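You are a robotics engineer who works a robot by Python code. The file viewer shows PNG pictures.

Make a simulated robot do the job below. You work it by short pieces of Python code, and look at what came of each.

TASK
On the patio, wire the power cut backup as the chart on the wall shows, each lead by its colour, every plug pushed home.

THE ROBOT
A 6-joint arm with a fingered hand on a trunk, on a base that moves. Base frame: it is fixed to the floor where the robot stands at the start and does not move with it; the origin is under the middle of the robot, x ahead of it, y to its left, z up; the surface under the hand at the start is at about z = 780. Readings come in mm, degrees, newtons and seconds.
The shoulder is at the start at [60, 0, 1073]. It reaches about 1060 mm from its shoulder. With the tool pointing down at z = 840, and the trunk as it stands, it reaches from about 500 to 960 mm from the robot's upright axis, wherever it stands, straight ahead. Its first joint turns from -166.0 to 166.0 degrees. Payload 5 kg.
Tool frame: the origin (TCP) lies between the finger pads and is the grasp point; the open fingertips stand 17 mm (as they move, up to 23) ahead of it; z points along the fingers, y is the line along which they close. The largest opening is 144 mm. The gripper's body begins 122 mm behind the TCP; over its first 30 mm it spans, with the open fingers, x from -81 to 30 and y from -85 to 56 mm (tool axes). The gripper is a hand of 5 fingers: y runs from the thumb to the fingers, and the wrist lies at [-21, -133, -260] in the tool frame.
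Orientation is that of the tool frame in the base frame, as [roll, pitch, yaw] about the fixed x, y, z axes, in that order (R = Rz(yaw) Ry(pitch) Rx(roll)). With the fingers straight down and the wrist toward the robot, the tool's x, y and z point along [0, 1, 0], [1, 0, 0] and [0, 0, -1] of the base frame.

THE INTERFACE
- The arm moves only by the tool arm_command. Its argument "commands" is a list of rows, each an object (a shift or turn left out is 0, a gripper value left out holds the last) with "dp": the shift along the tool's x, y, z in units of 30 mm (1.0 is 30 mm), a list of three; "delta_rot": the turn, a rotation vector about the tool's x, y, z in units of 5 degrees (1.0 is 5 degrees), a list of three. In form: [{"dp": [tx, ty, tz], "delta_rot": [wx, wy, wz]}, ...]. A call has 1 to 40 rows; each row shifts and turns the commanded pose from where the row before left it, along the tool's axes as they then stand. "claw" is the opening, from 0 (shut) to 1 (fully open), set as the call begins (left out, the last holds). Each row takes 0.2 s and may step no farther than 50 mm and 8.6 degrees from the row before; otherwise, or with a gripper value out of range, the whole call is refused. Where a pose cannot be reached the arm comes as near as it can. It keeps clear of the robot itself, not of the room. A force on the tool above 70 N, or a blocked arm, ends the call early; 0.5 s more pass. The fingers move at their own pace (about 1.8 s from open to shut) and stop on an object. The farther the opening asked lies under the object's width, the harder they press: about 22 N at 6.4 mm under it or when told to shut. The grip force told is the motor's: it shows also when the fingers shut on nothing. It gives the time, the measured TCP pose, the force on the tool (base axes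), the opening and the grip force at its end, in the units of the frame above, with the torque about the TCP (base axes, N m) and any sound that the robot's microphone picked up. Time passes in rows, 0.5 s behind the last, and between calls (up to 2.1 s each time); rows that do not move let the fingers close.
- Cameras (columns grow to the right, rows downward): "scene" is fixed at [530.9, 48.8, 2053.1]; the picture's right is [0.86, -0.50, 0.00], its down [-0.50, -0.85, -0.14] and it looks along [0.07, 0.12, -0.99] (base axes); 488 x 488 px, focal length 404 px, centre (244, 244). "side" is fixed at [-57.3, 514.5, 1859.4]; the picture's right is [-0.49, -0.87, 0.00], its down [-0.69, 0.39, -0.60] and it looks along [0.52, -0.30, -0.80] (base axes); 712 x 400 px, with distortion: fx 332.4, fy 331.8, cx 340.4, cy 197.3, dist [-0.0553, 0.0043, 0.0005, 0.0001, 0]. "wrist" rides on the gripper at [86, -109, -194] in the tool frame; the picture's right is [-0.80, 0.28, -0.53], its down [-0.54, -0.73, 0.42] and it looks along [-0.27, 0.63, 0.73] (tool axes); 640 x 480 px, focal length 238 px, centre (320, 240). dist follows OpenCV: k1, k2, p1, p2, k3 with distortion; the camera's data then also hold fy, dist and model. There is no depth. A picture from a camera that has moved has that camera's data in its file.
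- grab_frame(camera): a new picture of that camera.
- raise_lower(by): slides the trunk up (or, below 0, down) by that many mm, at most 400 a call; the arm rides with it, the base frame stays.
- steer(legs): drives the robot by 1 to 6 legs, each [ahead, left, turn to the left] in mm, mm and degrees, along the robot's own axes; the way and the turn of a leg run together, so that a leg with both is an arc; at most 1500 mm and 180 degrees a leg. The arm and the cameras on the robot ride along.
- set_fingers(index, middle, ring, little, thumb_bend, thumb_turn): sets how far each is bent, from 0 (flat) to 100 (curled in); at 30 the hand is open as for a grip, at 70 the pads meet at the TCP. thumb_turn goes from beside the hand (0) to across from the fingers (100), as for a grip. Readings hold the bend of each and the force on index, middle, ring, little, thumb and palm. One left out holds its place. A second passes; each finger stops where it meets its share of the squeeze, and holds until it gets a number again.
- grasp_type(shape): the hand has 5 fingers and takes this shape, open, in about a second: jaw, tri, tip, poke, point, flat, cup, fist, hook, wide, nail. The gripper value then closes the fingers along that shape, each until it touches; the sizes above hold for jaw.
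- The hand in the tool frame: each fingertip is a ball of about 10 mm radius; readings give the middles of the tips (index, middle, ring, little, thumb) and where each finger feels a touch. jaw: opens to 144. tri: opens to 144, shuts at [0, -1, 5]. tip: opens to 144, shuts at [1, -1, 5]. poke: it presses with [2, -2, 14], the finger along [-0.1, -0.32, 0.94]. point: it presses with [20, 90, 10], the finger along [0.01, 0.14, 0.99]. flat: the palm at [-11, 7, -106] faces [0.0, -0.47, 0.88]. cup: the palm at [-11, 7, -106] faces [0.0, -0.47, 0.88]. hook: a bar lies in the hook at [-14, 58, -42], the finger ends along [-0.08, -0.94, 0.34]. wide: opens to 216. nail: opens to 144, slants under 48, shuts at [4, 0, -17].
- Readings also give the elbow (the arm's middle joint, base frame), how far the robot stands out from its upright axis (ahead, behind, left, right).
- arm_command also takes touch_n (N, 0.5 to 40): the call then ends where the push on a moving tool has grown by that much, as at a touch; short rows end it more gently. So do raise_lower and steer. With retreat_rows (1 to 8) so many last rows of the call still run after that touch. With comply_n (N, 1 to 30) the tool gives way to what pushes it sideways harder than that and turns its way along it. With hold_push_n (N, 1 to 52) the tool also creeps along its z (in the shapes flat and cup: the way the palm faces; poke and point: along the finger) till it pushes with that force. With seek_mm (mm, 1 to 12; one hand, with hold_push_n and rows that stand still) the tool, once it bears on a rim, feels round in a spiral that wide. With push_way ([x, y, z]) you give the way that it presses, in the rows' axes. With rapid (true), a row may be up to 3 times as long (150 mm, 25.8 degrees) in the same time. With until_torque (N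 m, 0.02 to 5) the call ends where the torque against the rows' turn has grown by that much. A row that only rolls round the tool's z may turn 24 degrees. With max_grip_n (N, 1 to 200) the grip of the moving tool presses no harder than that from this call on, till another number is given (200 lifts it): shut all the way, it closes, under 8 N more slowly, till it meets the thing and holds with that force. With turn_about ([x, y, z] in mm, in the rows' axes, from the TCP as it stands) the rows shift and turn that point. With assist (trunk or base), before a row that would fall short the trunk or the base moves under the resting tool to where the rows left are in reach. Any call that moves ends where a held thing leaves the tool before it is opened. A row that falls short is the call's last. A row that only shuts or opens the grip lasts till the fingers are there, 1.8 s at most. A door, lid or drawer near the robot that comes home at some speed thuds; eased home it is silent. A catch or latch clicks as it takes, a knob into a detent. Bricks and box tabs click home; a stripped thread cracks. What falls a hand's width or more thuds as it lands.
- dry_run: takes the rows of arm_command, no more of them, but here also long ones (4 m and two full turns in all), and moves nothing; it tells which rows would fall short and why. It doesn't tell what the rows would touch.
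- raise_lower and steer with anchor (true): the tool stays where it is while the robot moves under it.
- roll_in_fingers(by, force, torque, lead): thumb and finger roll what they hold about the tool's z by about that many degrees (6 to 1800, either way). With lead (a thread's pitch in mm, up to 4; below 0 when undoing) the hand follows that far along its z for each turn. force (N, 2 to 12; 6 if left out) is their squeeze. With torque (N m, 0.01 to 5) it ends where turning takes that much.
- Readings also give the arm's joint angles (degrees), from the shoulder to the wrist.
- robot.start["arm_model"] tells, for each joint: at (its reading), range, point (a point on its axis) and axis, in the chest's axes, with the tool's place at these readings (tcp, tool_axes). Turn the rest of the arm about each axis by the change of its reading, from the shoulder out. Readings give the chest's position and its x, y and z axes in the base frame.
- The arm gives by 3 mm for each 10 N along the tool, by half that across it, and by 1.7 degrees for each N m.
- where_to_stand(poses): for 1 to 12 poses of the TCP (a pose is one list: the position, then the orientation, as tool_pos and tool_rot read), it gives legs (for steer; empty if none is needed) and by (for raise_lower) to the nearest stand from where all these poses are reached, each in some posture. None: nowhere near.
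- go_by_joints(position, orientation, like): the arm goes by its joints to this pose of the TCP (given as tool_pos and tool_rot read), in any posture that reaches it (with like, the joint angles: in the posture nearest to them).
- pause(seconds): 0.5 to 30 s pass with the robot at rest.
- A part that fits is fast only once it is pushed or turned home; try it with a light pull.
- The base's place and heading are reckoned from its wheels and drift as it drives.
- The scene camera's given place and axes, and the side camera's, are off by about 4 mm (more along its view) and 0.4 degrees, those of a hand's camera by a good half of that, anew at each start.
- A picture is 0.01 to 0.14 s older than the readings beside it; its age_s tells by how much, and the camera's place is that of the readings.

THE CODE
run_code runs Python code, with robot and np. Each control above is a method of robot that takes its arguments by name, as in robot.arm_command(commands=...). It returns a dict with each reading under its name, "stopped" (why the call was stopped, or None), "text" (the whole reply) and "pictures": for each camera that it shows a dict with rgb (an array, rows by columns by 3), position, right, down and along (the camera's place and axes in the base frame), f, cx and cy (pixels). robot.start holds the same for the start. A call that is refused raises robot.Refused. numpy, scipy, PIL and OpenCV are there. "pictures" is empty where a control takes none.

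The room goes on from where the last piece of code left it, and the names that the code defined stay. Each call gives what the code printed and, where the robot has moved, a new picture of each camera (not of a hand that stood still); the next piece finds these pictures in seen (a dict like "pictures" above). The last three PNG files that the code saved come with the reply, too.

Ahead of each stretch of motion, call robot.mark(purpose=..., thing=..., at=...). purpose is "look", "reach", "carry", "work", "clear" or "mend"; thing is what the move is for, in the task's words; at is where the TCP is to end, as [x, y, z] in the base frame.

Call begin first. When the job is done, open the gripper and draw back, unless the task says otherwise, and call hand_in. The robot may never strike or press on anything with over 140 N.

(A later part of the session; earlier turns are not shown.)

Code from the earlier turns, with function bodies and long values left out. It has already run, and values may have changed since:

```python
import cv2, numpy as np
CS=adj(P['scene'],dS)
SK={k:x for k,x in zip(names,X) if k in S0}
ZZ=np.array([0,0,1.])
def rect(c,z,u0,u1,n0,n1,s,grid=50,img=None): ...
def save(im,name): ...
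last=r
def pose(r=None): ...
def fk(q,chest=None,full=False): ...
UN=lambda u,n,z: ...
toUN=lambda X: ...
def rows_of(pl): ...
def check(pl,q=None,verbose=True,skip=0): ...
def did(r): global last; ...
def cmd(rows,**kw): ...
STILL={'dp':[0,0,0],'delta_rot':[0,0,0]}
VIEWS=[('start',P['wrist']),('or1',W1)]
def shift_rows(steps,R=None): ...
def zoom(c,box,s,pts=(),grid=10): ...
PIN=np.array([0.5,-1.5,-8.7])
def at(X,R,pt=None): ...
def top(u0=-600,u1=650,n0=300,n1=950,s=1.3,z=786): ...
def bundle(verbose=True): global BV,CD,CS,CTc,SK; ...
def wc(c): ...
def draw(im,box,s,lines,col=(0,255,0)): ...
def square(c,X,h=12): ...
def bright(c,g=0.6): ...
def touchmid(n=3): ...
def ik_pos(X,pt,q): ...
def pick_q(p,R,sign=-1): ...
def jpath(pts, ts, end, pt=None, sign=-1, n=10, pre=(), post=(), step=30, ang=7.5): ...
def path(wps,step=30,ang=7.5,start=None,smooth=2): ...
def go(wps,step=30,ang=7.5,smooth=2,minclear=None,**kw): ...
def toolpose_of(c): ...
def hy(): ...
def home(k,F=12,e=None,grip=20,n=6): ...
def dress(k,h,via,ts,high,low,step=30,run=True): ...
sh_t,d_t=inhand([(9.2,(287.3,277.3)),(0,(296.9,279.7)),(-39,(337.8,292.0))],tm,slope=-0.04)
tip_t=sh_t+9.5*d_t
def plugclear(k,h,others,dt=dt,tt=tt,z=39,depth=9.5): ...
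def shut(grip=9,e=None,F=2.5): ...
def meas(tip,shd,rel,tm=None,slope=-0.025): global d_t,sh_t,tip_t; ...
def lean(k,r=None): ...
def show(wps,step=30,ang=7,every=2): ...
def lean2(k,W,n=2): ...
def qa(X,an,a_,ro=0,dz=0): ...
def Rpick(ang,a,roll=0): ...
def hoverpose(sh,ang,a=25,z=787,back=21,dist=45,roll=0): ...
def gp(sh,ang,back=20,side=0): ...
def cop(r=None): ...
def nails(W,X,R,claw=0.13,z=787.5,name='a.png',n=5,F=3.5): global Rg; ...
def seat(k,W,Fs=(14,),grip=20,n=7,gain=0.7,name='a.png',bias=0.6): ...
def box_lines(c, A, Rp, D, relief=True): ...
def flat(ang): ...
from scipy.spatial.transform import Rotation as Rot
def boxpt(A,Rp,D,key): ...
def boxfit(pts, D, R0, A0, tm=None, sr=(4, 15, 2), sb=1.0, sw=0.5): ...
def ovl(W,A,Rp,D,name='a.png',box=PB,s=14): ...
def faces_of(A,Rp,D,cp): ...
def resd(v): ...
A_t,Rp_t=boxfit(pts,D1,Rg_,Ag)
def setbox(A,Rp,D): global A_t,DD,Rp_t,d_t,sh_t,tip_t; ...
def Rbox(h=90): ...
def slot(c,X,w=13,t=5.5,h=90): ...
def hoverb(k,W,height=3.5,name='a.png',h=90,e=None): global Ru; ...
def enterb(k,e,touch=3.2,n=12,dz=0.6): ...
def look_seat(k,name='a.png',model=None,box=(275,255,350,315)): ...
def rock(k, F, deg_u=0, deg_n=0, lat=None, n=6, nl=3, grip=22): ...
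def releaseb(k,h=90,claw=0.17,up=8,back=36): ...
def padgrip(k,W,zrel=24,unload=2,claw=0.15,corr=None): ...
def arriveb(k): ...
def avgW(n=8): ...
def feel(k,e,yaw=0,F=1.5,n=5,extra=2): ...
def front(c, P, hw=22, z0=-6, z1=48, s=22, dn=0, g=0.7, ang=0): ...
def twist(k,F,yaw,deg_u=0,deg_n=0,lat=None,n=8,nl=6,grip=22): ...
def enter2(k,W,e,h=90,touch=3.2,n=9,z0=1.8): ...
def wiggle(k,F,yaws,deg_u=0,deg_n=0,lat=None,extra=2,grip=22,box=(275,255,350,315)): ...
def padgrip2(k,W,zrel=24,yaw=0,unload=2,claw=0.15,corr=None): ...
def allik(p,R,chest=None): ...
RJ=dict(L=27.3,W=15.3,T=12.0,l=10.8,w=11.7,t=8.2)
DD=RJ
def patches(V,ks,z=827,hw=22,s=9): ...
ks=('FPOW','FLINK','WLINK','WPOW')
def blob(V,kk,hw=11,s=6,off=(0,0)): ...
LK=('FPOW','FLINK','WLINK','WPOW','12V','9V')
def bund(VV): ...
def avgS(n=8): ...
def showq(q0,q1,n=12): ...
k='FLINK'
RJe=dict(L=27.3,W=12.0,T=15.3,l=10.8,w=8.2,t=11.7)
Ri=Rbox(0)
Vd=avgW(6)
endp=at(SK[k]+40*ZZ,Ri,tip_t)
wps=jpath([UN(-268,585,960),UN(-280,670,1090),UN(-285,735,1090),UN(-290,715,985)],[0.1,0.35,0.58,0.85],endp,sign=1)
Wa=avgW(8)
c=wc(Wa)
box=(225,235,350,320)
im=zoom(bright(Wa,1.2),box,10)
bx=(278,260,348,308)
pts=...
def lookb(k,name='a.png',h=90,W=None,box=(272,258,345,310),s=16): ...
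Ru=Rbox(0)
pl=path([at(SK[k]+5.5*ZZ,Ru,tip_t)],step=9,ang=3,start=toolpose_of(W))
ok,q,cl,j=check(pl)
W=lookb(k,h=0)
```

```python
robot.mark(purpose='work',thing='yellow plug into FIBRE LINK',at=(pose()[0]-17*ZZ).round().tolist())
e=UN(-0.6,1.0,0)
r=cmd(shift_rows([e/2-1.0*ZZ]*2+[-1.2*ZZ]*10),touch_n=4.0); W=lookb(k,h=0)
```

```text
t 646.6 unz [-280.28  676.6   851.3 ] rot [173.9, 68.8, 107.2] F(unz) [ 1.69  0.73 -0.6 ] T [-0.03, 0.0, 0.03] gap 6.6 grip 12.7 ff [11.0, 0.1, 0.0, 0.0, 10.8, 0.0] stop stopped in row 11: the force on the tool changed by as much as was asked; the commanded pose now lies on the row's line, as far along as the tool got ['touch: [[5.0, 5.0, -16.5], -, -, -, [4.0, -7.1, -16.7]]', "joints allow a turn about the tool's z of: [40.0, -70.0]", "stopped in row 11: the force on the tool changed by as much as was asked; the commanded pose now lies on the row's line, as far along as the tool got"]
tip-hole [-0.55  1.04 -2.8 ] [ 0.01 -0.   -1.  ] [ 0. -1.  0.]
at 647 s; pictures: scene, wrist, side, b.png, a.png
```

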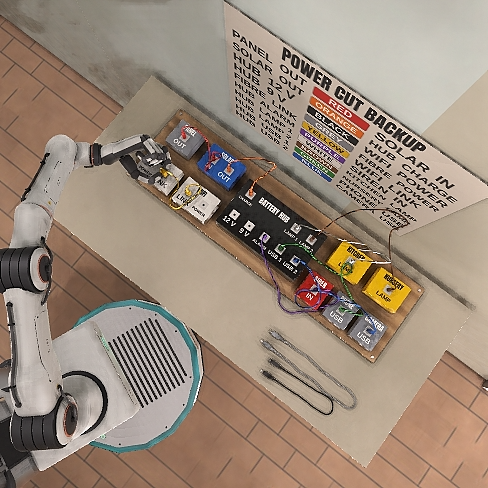

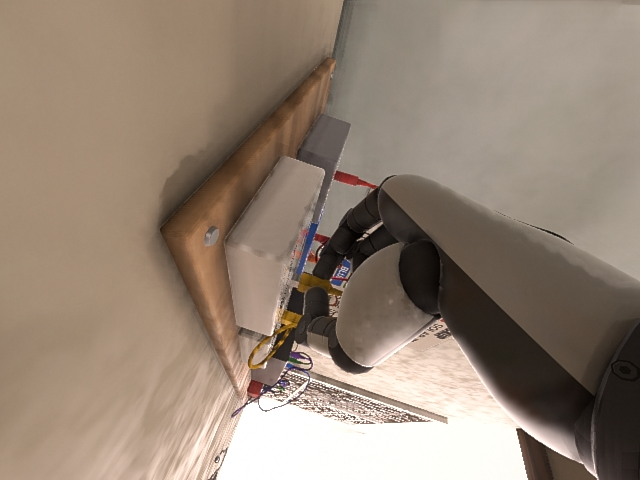

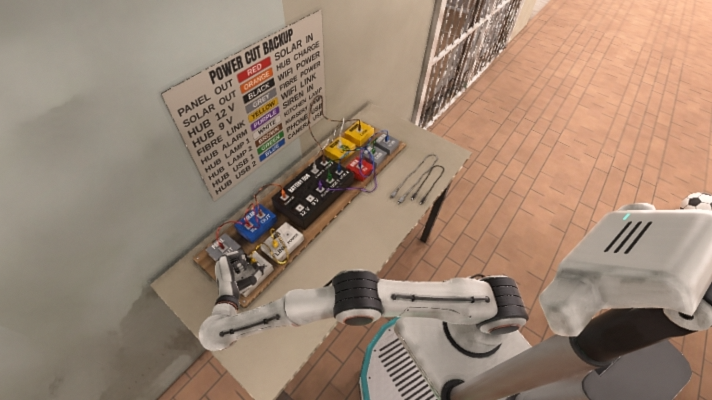

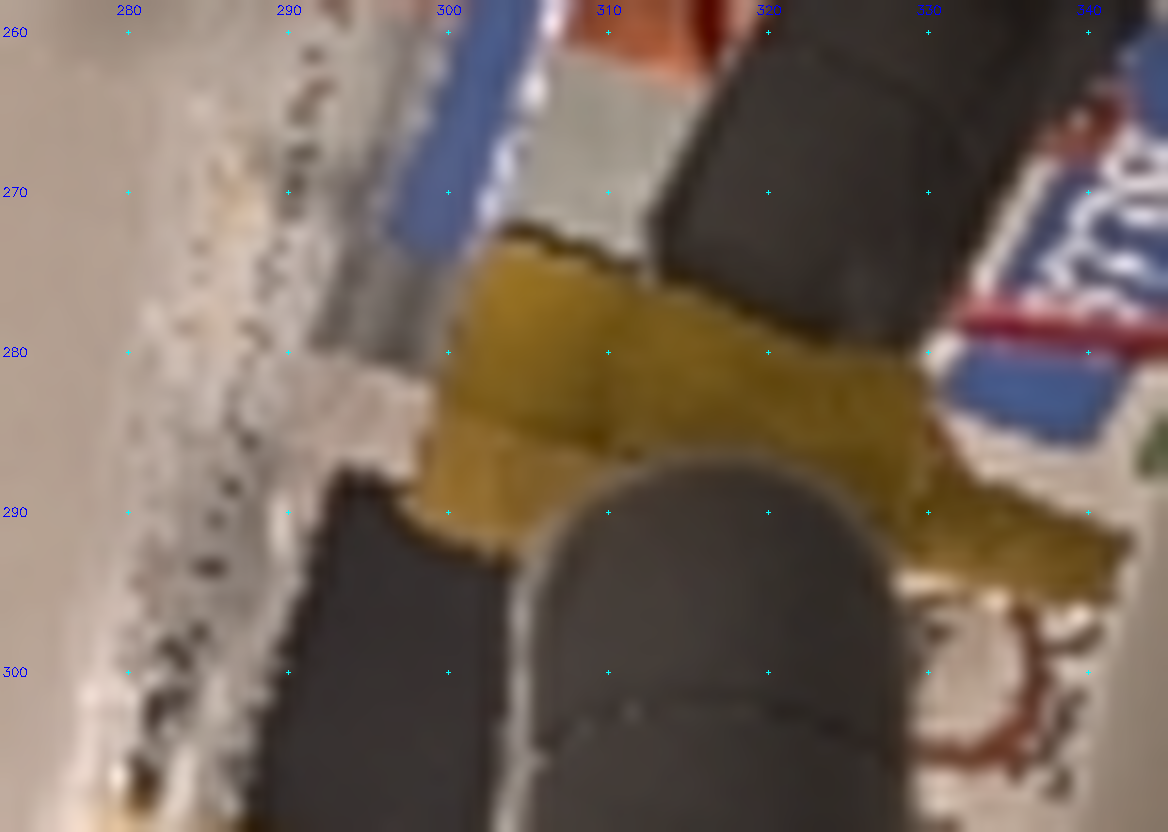

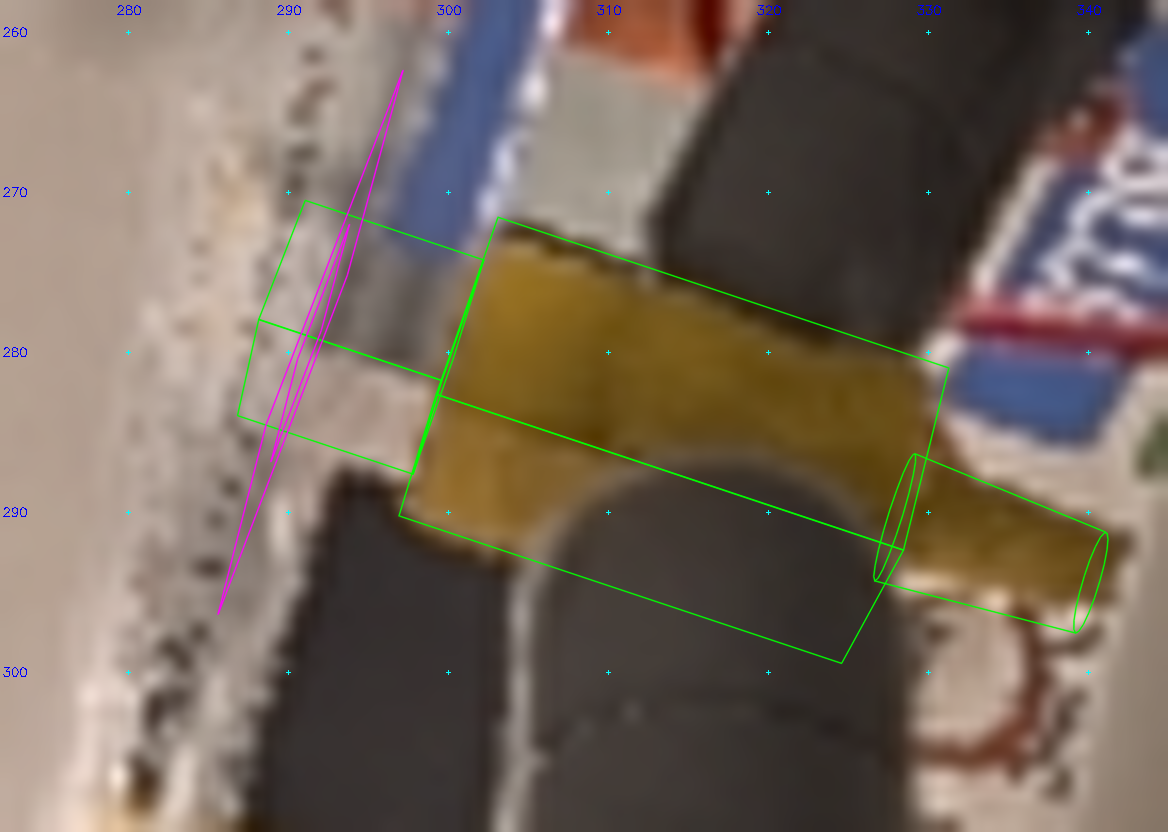

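```python
DD=RJ
W=wiggle(k,16,[0,-1,-1.5,0,1,0],0,0,UN(1.6,-0.1,0),extra=3)
```

```text
t 648.5 unz [-280.65  676.75  845.2 ] rot [172.4, 68.1, 105.6] F(unz) [-1.5  -0.26 14.7 ] T [0.2, -0.05, -0.08] gap 6.0 grip 22.5 ff [19.9, 0.0, 0.0, 0.0, 21.8, 0.0] stop None ['mean force: [-1.1, 0.43, 14.73]', 'touch: [[6.5, 5.4, -13.8], -, -, -, [-0.9, -5.9, -14.1]]', "joints allow a turn about the tool's z of: [40.0, -70.0]"]
lean [-1.58  1.29 20.17] [6.6, 11.9, -16.5] [2.6, -13.9, -19.4]
at 649 s; pictures: scene, wrist, side, a.png
```

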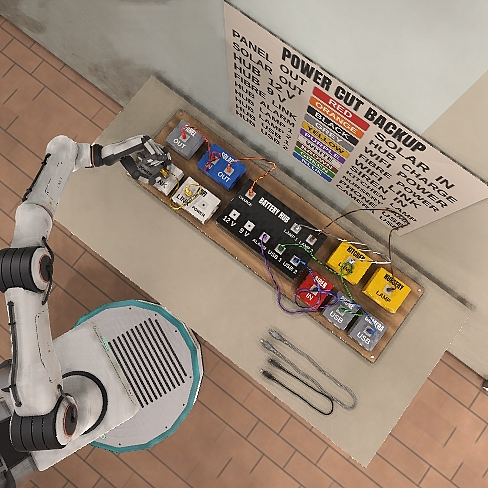

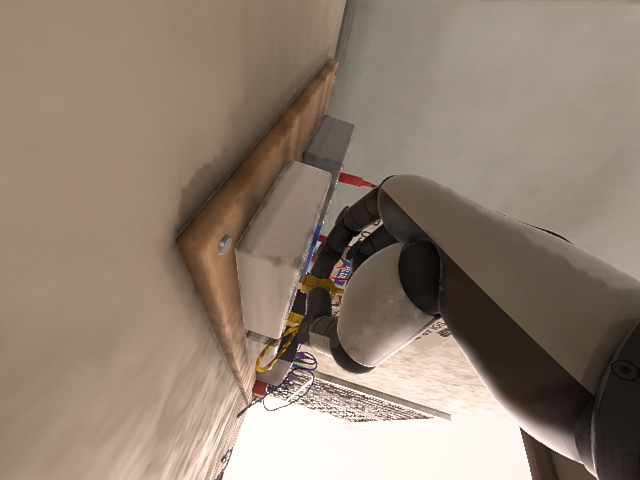

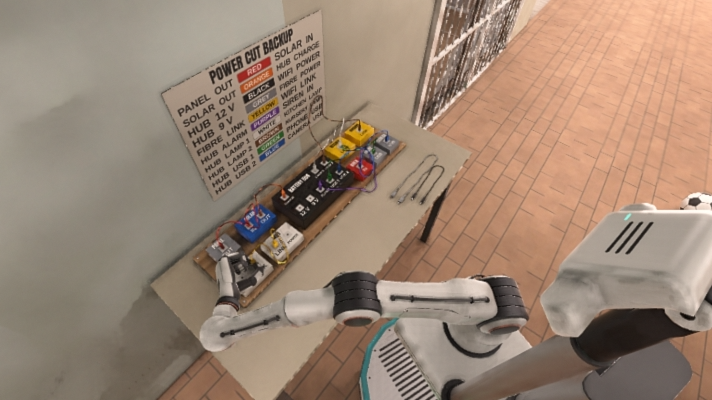

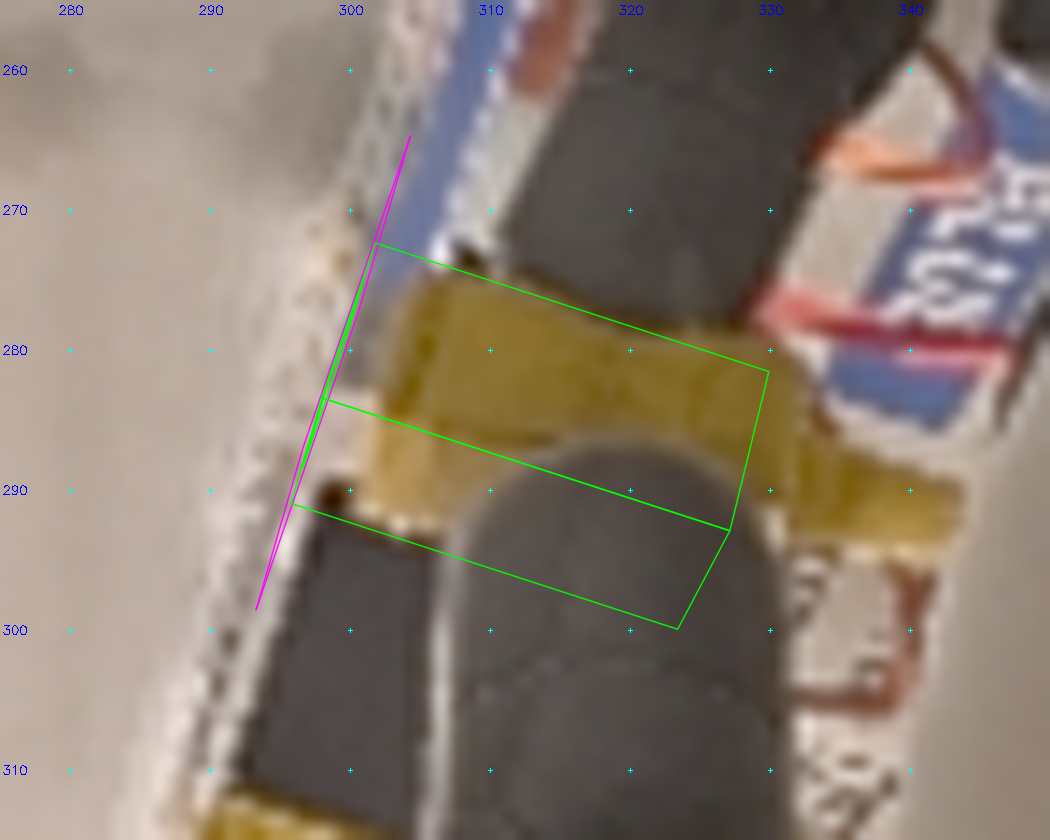

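```python
W=wiggle(k,17,[0,0,0],0,-2.5,UN(0.0,-1.2,0),extra=4)
```

```text
t 650.1 unz [-280.01  676.18  841.2 ] rot [166.6, 67.5, 100.4] F(unz) [ 0.86 -0.56 17.1 ] T [0.24, 0.09, 0.02] gap 5.9 grip 22.1 ff [20.4, 0.0, 0.1, 0.1, 21.3, 0.0] stop None ['mean force: [0.32, -0.58, 15.3]', 'touch: [[6.2, 6.4, -14.0], -, -, -, [1.8, -6.0, -14.9]]', "joints allow a turn about the tool's z of: [40.0, -80.0]", 'heard: snap']
lean [-1.41  1.   15.81] [6.6, 11.9, -16.5] [2.7, -13.8, -19.1] SNAP
at 650 s; pictures: scene, wrist, side, a.png
```

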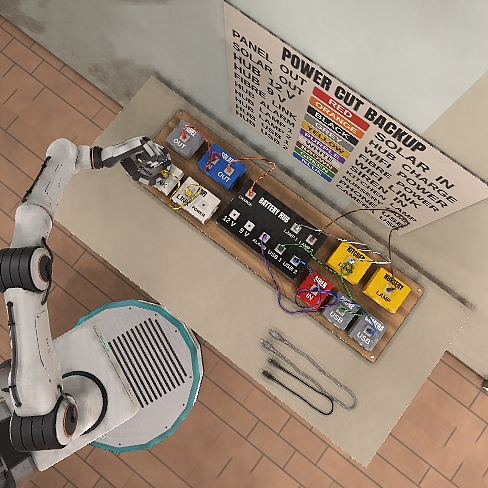

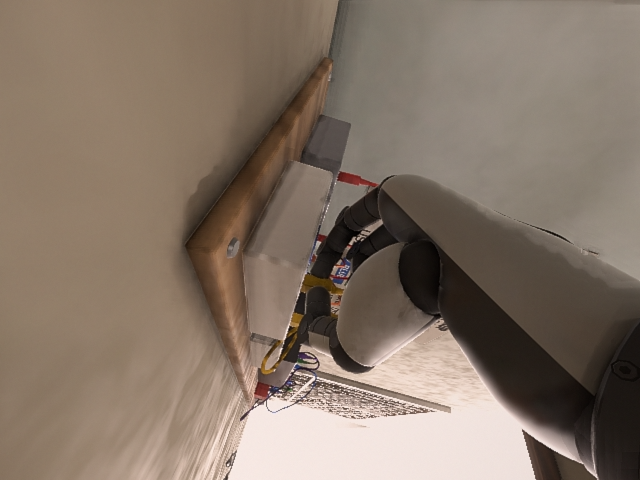

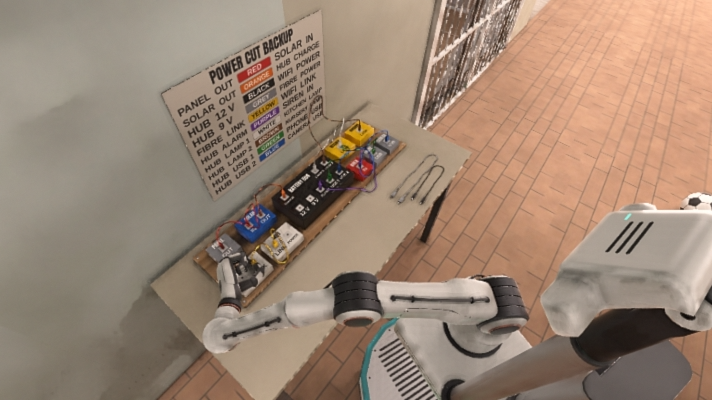

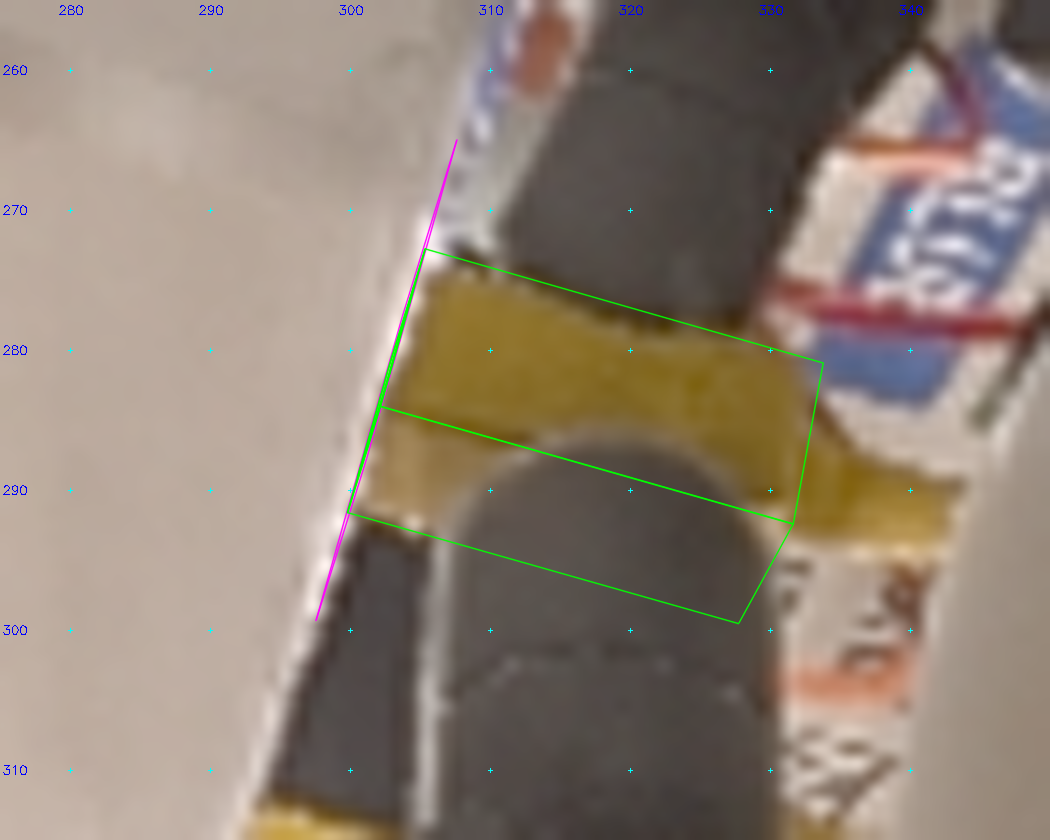

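```python
W=releaseb(k,0,0.15,14,40)
S=avgS(); save(rect(CS,786,240,400,360,520,7,grid=10,img=S),'b.png'); save(top(),'c.png')
sh=(283,453); ang=180
end=hoverpose(sh,ang,22,786,roll=4,dist=45); q1=pick_q(*end,sign=-1); q0=np.array(last['joint angles'],float); showq(q0,q1,12)
```

```text
t 652.6 unz [-318.73  674.34  866.3 ] rot [168.0, 68.0, 101.6] F(unz) [-0.5   0.09  0.1 ] T [0.01, 0.01, 0.01] gap 23.3 grip 0.0 ff [0.1, 0.0, 0.1, 0.0, 0.0, 0.0] stop None ["joints allow a turn about the tool's z of: [30.0, -70.0]"]
[-328.  673.  868.] fingers 3 -22 x [-0.37  0.07 -0.93] cam [-530.  563.  848.] [ -66.   70.   52. -108.  103.   17.] (28.2, 1)
[-249.  747.  869.] fingers 6 -23 x [-0.4   0.06 -0.91] cam [-446.  627.  855.] [ -57.   67.   56. -108.   89.   24.] (6.1, 6)
[-166.  801.  865.] fingers 8 -27 x [-0.45  0.03 -0.89] cam [-358.  674.  862.] [ -49.   65.   60. -107.   75.   31.] (10.4, 19)
[-81. 836. 854.] fingers 10 -31 x [-0.52  0.   -0.85] cam [-268.  701.  868.] [ -40.   62.   65. -107.   61.   38.] (-1.6, 19)
[  3. 850. 840.] fingers 12 -37 x [-0.6  -0.03 -0.8 ] cam [-178.  711.  876.] [ -31.   59.   69. -106.   47.   45.] (-19.8, 6)
[ 81. 844. 825.] fingers 13 -44 x [-0.69 -0.06 -0.72] cam [-91. 703. 885.] [ -23.   56.   73. -106.   33.   52.] (-14.3, 6)
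[151. 819. 809.] fingers 14 -52 x [-0.79 -0.09 -0.61] cam [-10. 679. 896.] [ -14.   54.   77. -105.   19.   59.] (-22.2, 6)
[210. 778. 797.] fingers 15 -61 x [-0.87 -0.1  -0.48] cam [ 64. 640. 911.] [  -5.   51.   82. -105.    5.   66.] (-24.0, 6)
[256. 723. 789.] fingers 17 -70 x [-0.94 -0.1  -0.33] cam [130. 589. 929.] [   4.   48.   86. -104.   -9.   73.] (-16.2, 6)
[288. 658. 788.] fingers 27 -80 x [-0.98 -0.09 -0.16] cam [185. 529. 950.] [  12.   45.   90. -104.  -23.   80.] (-12.0, 2)
[305. 585. 794.] fingers 109 -86 x [-1.   -0.07  0.02] cam [231. 460. 974.] [  21.   42.   94. -103.  -37.   87.] (-12.0, 2)
[310. 508. 808.] fingers 164 -78 x [-0.98 -0.05  0.2 ] cam [267. 386. 999.] [  30.   40.   99. -102.  -51.   94.] (26.1, 1)
[302. 430. 830.] fingers 170 -68 x [-0.93 -0.03  0.37] cam [ 292.  308. 1026.] [  39.   37.  103. -102.  -65.  101.] (48.0, 1)
at 653 s; pictures: scene, wrist, side, a.png, b.png, c.png
```

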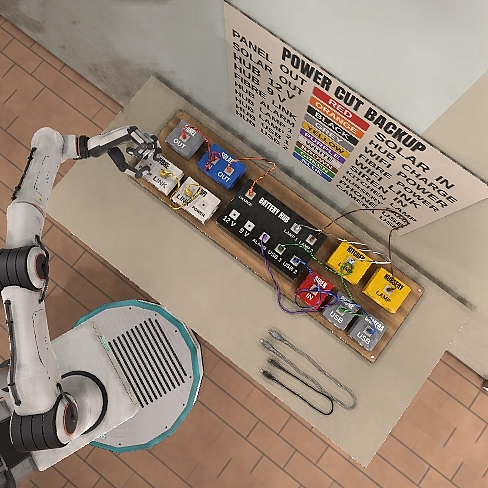

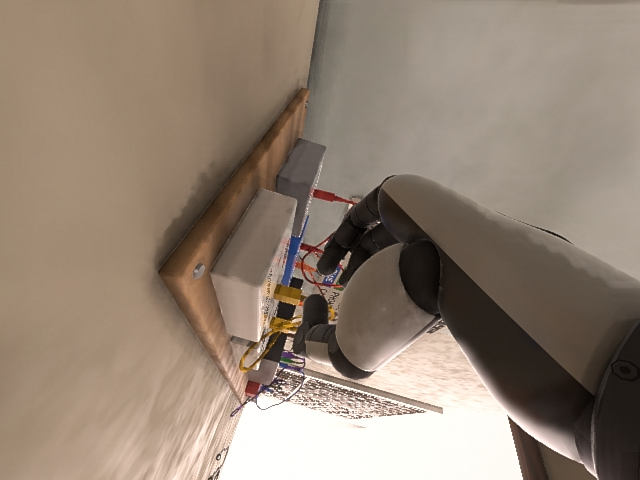

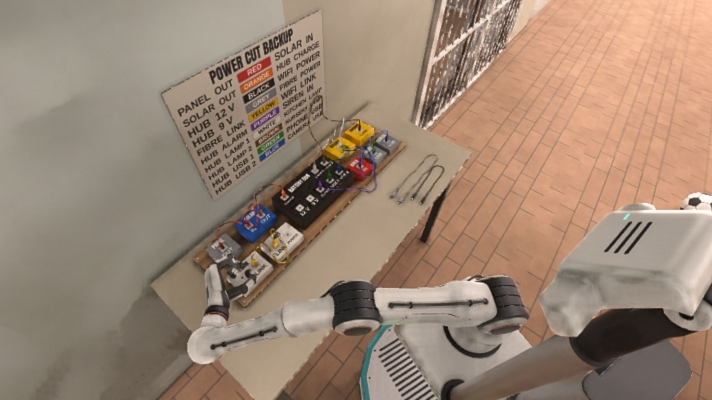

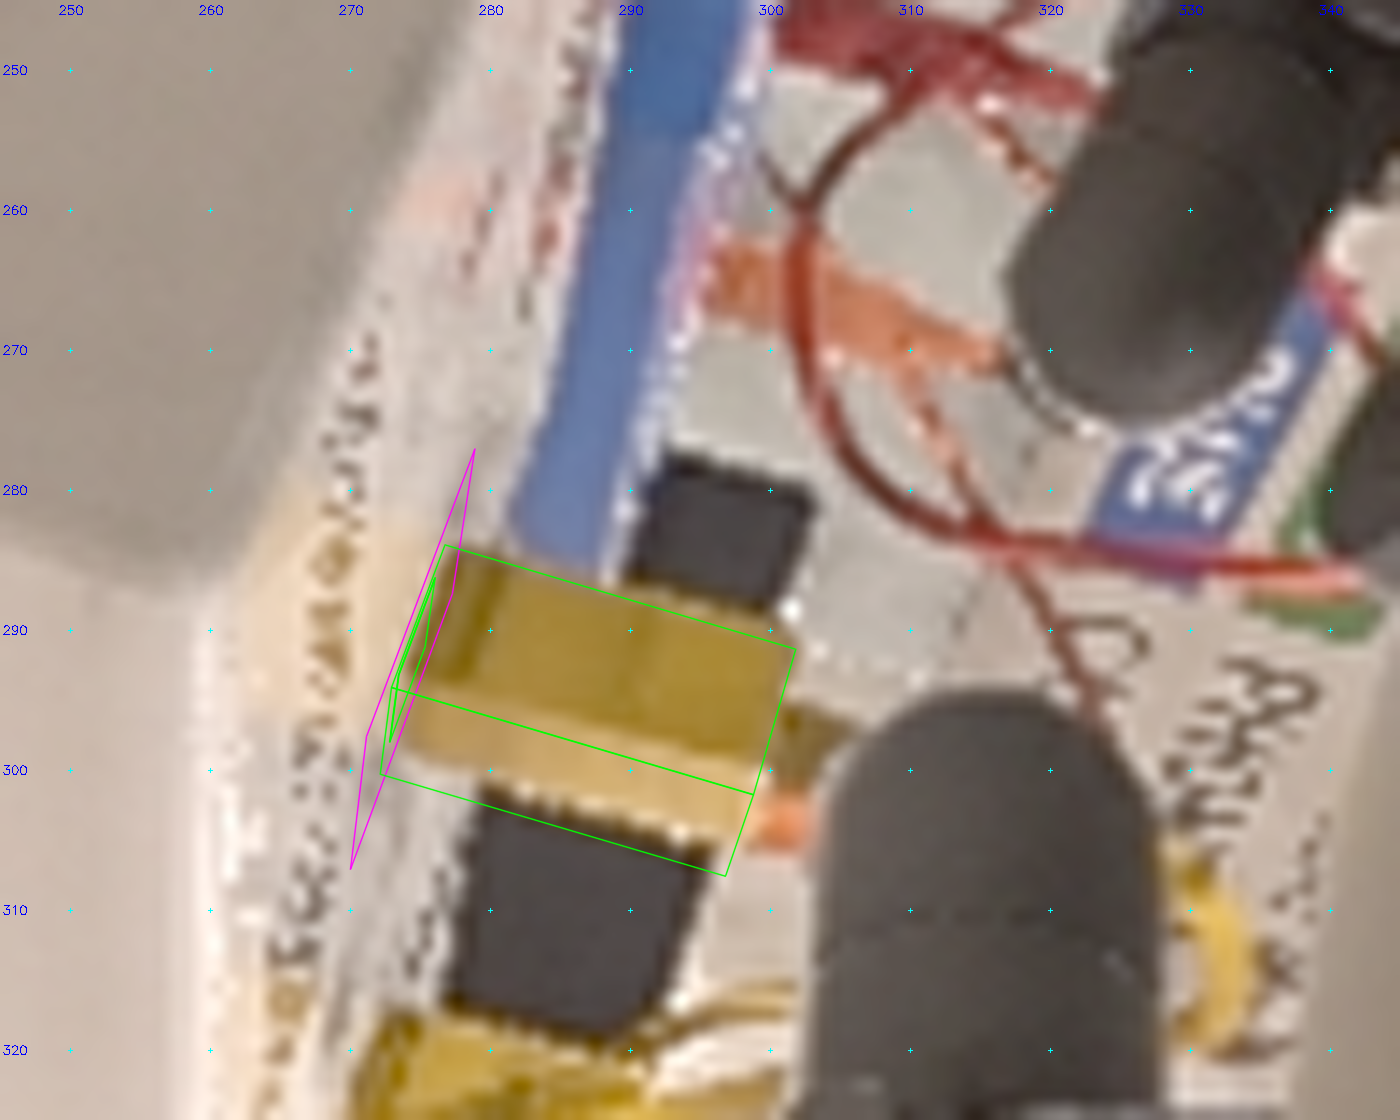

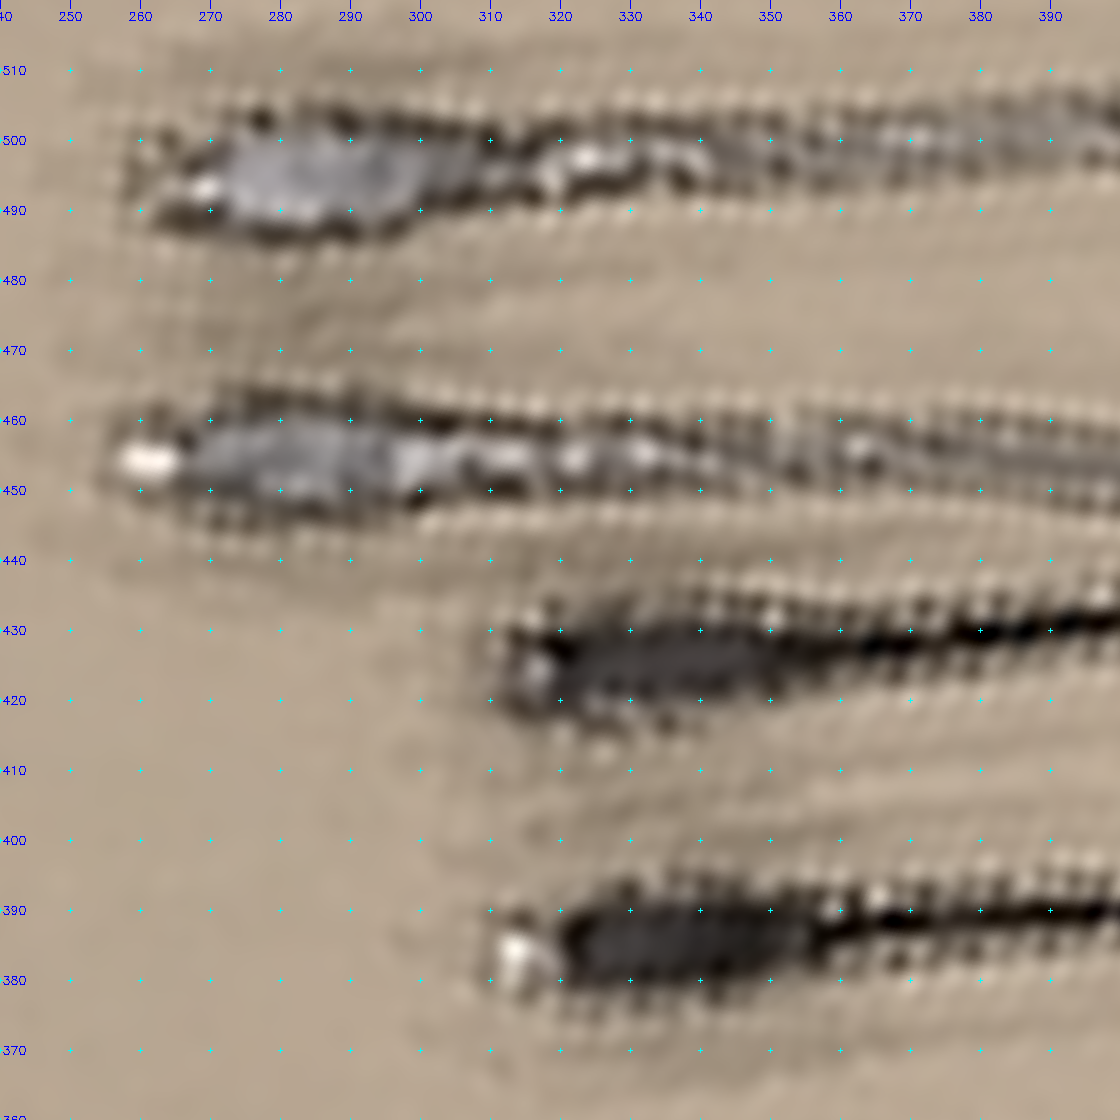

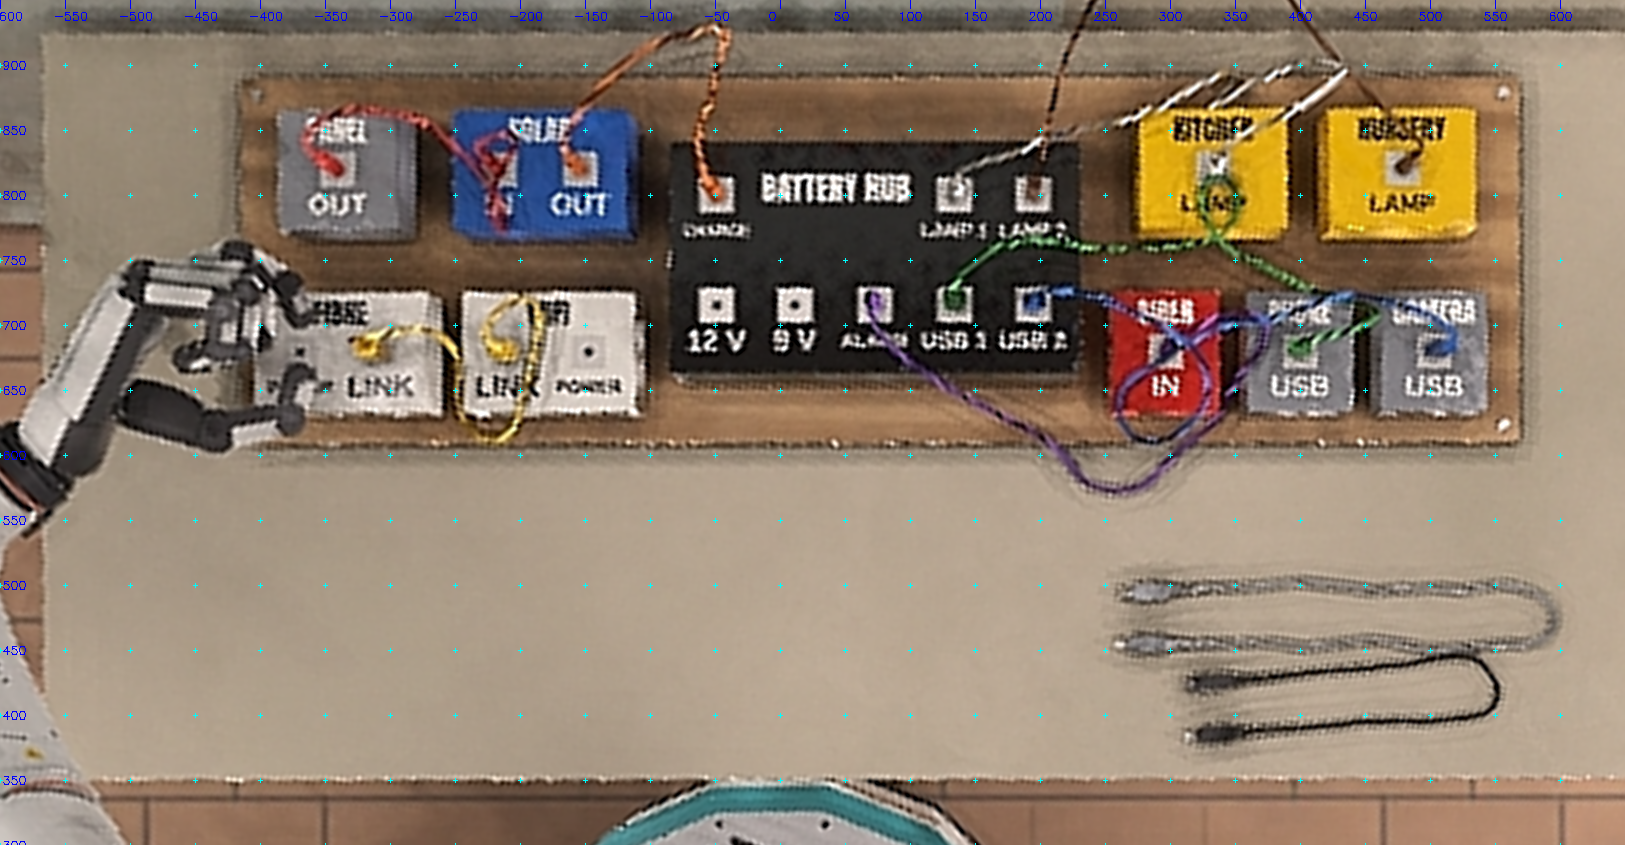

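```python
LEAD='grey'; sh=(268.5,454.3); ang=180
end=hoverpose(sh,ang,22,786,roll=4,dist=45); q1=pick_q(*end,sign=-1)
def wq(f,X):
    q=q0.copy(); q[4:]=q0[4:]+(q1[4:]-q0[4:])*f; q[0]=-np.degrees(np.arctan2(*(X-np.array(last['chest position']))[[1,0]])); q,ok=ik_pos(X,PIN,q); assert ok; return q
qa_=wq(0.50,UN(-110,505,925)); qb_=wq(0.74,UN(110,470,905)); print(qa_.round(),qb_.round())
wps=jpath([UN(-350,655,915),UN(-300,570,945)],[0.12,0.5],fk(qa_),sign=1); show(wps,38,8,1)
showq(qa_,qb_,5)
```

```text
[ -39.   -2.    0.  140. -105.   20.   58.] [   6.    1.    0.  136. -103.  -20.   78.]
[-327.  672.  869.] plug [-0.    0.03 -1.  ] fingers 3 -21 [ -66.   70.   53. -108.  103.   17.] (27.6, 1)
[-331.  669.  878.] plug [ 0.    0.03 -1.  ] fingers 5 -21 [ -67.   67.   56. -108.  101.   18.] (33.9, 1)
[-341.  659.  900.] plug [ 0.01  0.   -1.  ] fingers 10 -21 [ -68.   60.   66. -108.   95.   21.] (53.9, 0)
[-341.  641.  919.] plug [ 0.03 -0.04 -1.  ] fingers 16 -21 [ -69.   51.   79. -107.   88.   25.] (67.5, 0)
[-334.  629.  924.] plug [ 0.03 -0.07 -1.  ] fingers 19 -21 [ -69.   47.   86. -107.   83.   27.] (70.1, 0)
[-328.  617.  928.] plug [ 0.03 -0.1  -0.99] fingers 22 -22 [ -69.   42.   92. -107.   79.   29.] (75.1, 0)
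[-312.  591.  937.] plug [ 0.01 -0.16 -0.99] fingers 27 -25 [ -69.   32.  105. -107.   69.   34.] (92.1, 0)
[-288.  569.  942.] plug [-0.03 -0.21 -0.98] fingers 31 -30 [ -67.   24.  115. -106.   60.   39.] (105.0, 2)
[-255.  555.  940.] plug [-0.08 -0.26 -0.96] fingers 32 -34 [ -63.   17.  122. -106.   51.   43.] (109.8, 9)
[-219.  542.  937.] plug [-0.14 -0.31 -0.94] fingers 32 -39 [ -59.   12.  128. -106.   44.   47.] (117.8, 2)
[-184.  530.  933.] plug [-0.22 -0.34 -0.91] fingers 32 -44 [ -53.    6.  133. -105.   36.   50.] (122.3, 9)
[-148.  518.  929.] plug [-0.3  -0.36 -0.88] fingers 31 -49 [ -47.    2.  137. -105.   28.   54.] (127.7, 9)
[-120.  508.  926.] plug [-0.37 -0.37 -0.85] fingers 30 -52 [ -41.   -1.  139. -105.   22.   57.] (130.3, 9)
[-110.  505.  925.] plug [-0.39 -0.38 -0.84] fingers 30 -54 [ -39.   -2.  140. -105.   20.   58.] (131.2, 9)
rows 13 ik True margin 7 jump 13 |j6|min 20 clear (27.6, 1) end [ -39.   -2.  140. -105.   20.   58.]
[-110.  505.  925.] fingers 30 -54 x [-0.65 -0.48 -0.59] cam [-201.  321. 1031.] [ -39.   -2.  140. -105.   20.   58.] (131.2, 9)
[-65. 511. 917.] fingers 26 -59 x [-0.74 -0.44 -0.51] cam [-161.  338. 1036.] [ -30.   -1.  139. -104.   12.   62.] (118.9, 9)
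[-20. 510. 911.] fingers 23 -64 x [-0.81 -0.39 -0.43] cam [-118.  348. 1043.] [ -21.   -1.  139. -104.    4.   66.] (112.6, 9)
[ 25. 503. 907.] fingers 20 -70 x [-0.88 -0.32 -0.35] cam [ -74.  352. 1051.] [ -12.   -0.  138. -104.   -4.   70.] (114.6, 9)
[ 68. 489. 905.] fingers 19 -75 x [-0.93 -0.25 -0.26] cam [ -29.  348. 1060.] [  -3.    0.  137. -103.  -12.   74.] (122.1, 1)
[110. 470. 905.] fingers 22 -80 x [-0.97 -0.17 -0.17] cam [  16.  338. 1069.] [   6.    1.  136. -103.  -20.   78.] (122.2, 1)
at 653 s; pictures: none, as the robot has not moved
```

```python
robot.mark(purpose='reach',thing='grey lead, near plug',at=UN(286,455,778).round().tolist())
r=go(wps,step=38,ang=8,minclear=20,claw=0.14); assert not r['stopped'] and 'out of reach' not in r['text']
pm,Rm=fk(qb_); r=did(robot.go_by_joints(position=pm.tolist(),orientation=Rot.from_matrix(Rm).as_euler('xyz',degrees=True).tolist(),like=qb_.tolist())); print(last['joint angles'])
assert last['joint angles'][5]<-10
r=go(jpath([],[],end,sign=-1),step=38,ang=8,minclear=20,claw=0.14)
W=avgW(6); VIEWS.append(('grey1',W)); c=wc(W)
save(rect(c,786,240,340,410,510,10,grid=10),'a.png')
```

```text
rows 13 ik True margin 7 jump 13 |j6|min 20 clear (27.6, 1) end [ -39.   -2.  140. -105.   20.   58.]
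t 656.1 unz [-105.7   508.25  918.  ] rot [-176.2, 36.5, 147.7] F(unz) [ 0.69  0.37 -0.3 ] T [-0.05, 0.01, -0.01] gap 19.2 grip 0.1 ff [0.1, 0.0, 0.0, 0.1, 0.0, 0.0] stop None ["joints allow a turn about the tool's z of: [200.0, 0.0]"]
t 658.8 unz [113.48 472.49 896.6 ] rot [177.6, 9.6, 121.5] F(unz) [-0.09  0.58  0.3 ] T [0.0, 0.04, 0.01] gap 19.2 grip 0.1 ff [0.0, 0.0, 0.1, 0.1, 0.0, 0.0] stop None []
[6.4, 1.0, 0.0, 136.5, -101.6, -20.4, 76.7]
rows 7 ik True margin 11 jump 8 |j6|min 20 clear (48.0, 1) end [  38.   35.  106. -101.  -63.   99.]
t 661.3 unz [284.97 433.4  824.4 ] rot [175.7, -21.5, 113.4] F(unz) [0.22 0.02 0.8 ] T [-0.02, 0.0, 0.0] gap 19.2 grip 0.1 ff [0.0, 0.0, 0.1, 0.1, 0.1, 0.1] stop None ["joints allow a turn about the tool's z of: [50.0, -200.0]"]
at 661 s; pictures: scene, wrist, side, a.png
```

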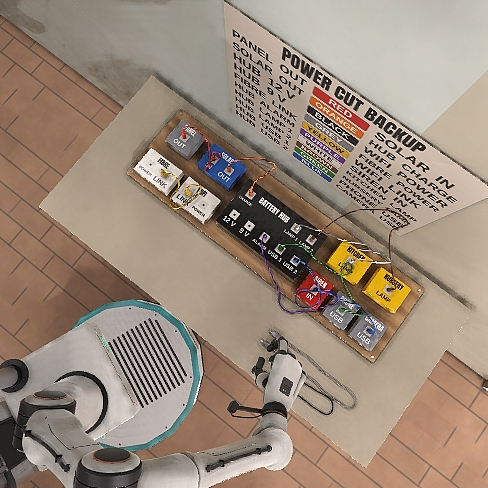

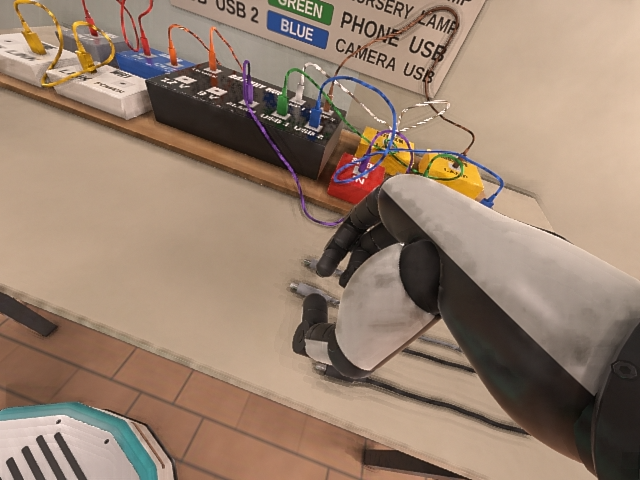

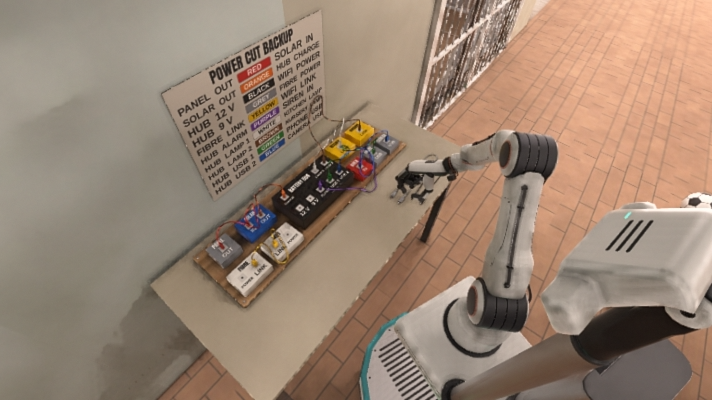

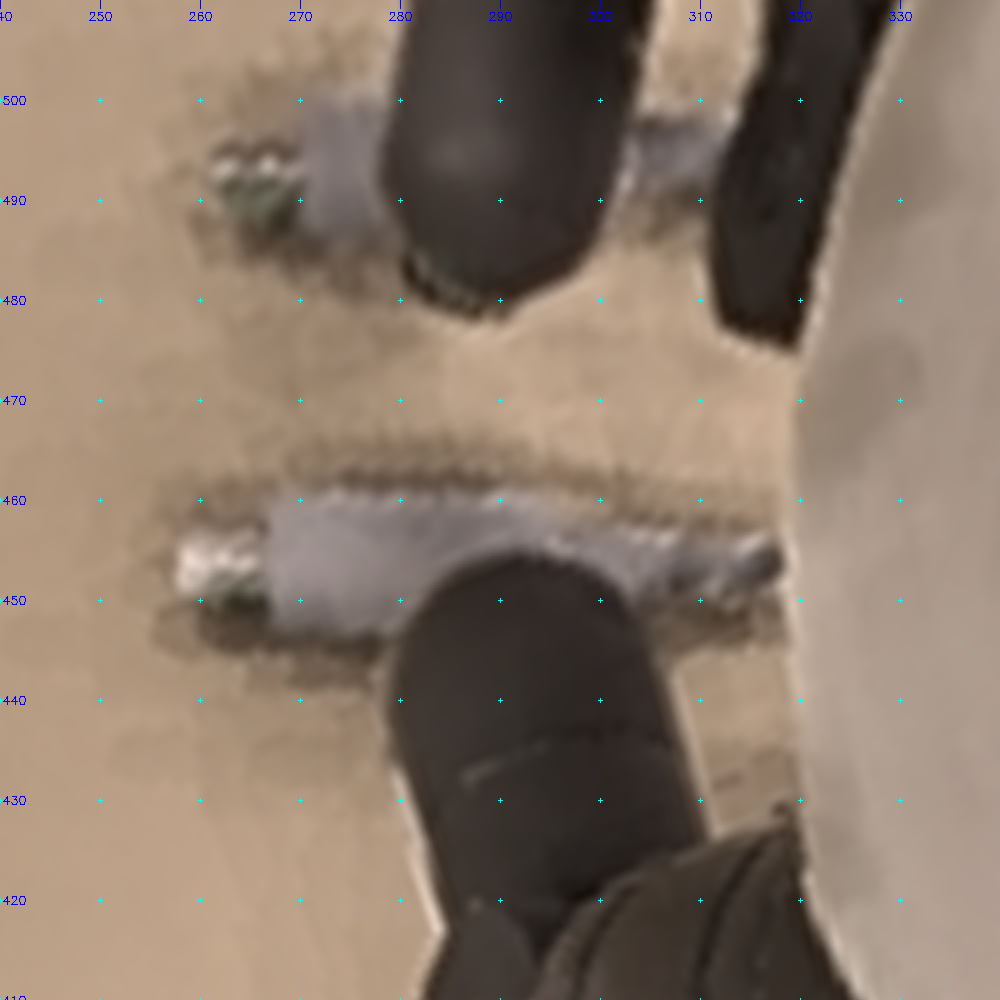

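```python
sh=(267,453.8); ang=180.5
W=nails(W,gp(sh,ang,20,-0.5),Rpick(ang,22,4.0),claw=0.13,F=3,z=787)
```

```text
rows 7 ik True margin 41 jump 1 |j6|min 60 clear (4.5, 1) end [ 35.  42. 102. -99. -60.  96.]
t 663.8 unz [283.48 451.86 778.1 ] rot [176.0, -22.0, 113.5] F(unz) [ 0.09 -0.58  1.4 ] T [0.0, -0.08, -0.02] gap 19.7 grip 0.0 ff [3.2, 0.1, 0.1, 0.0, 0.0, 0.1] stop None ['touch: [[-3.3, 45.2, -24.6], -, -, -, -]', "joints allow a turn about the tool's z of: [50.0, -200.0]"]
t 665.0 unz [284.03 453.25 778.4 ] rot [175.7, -22.0, 113.5] F(unz) [ 0.35 -0.46  3.1 ] T [0.0, -0.13, 0.02] gap 18.1 grip 0.1 ff [5.0, 0.0, 0.0, 0.0, 0.1, 0.0] stop None ['mean force: [-0.39, 0.74, 3.46]', 'touch: [[-3.8, 44.0, -22.6], -, -, -, -]', "joints allow a turn about the tool's z of: [50.0, -200.0]"]
pin [286.93 451.32 786.22] cop (array([-16.,  39.,  -3.]), array([300., 492., 778.]))
at 665 s; pictures: scene, wrist, side, a.png
```

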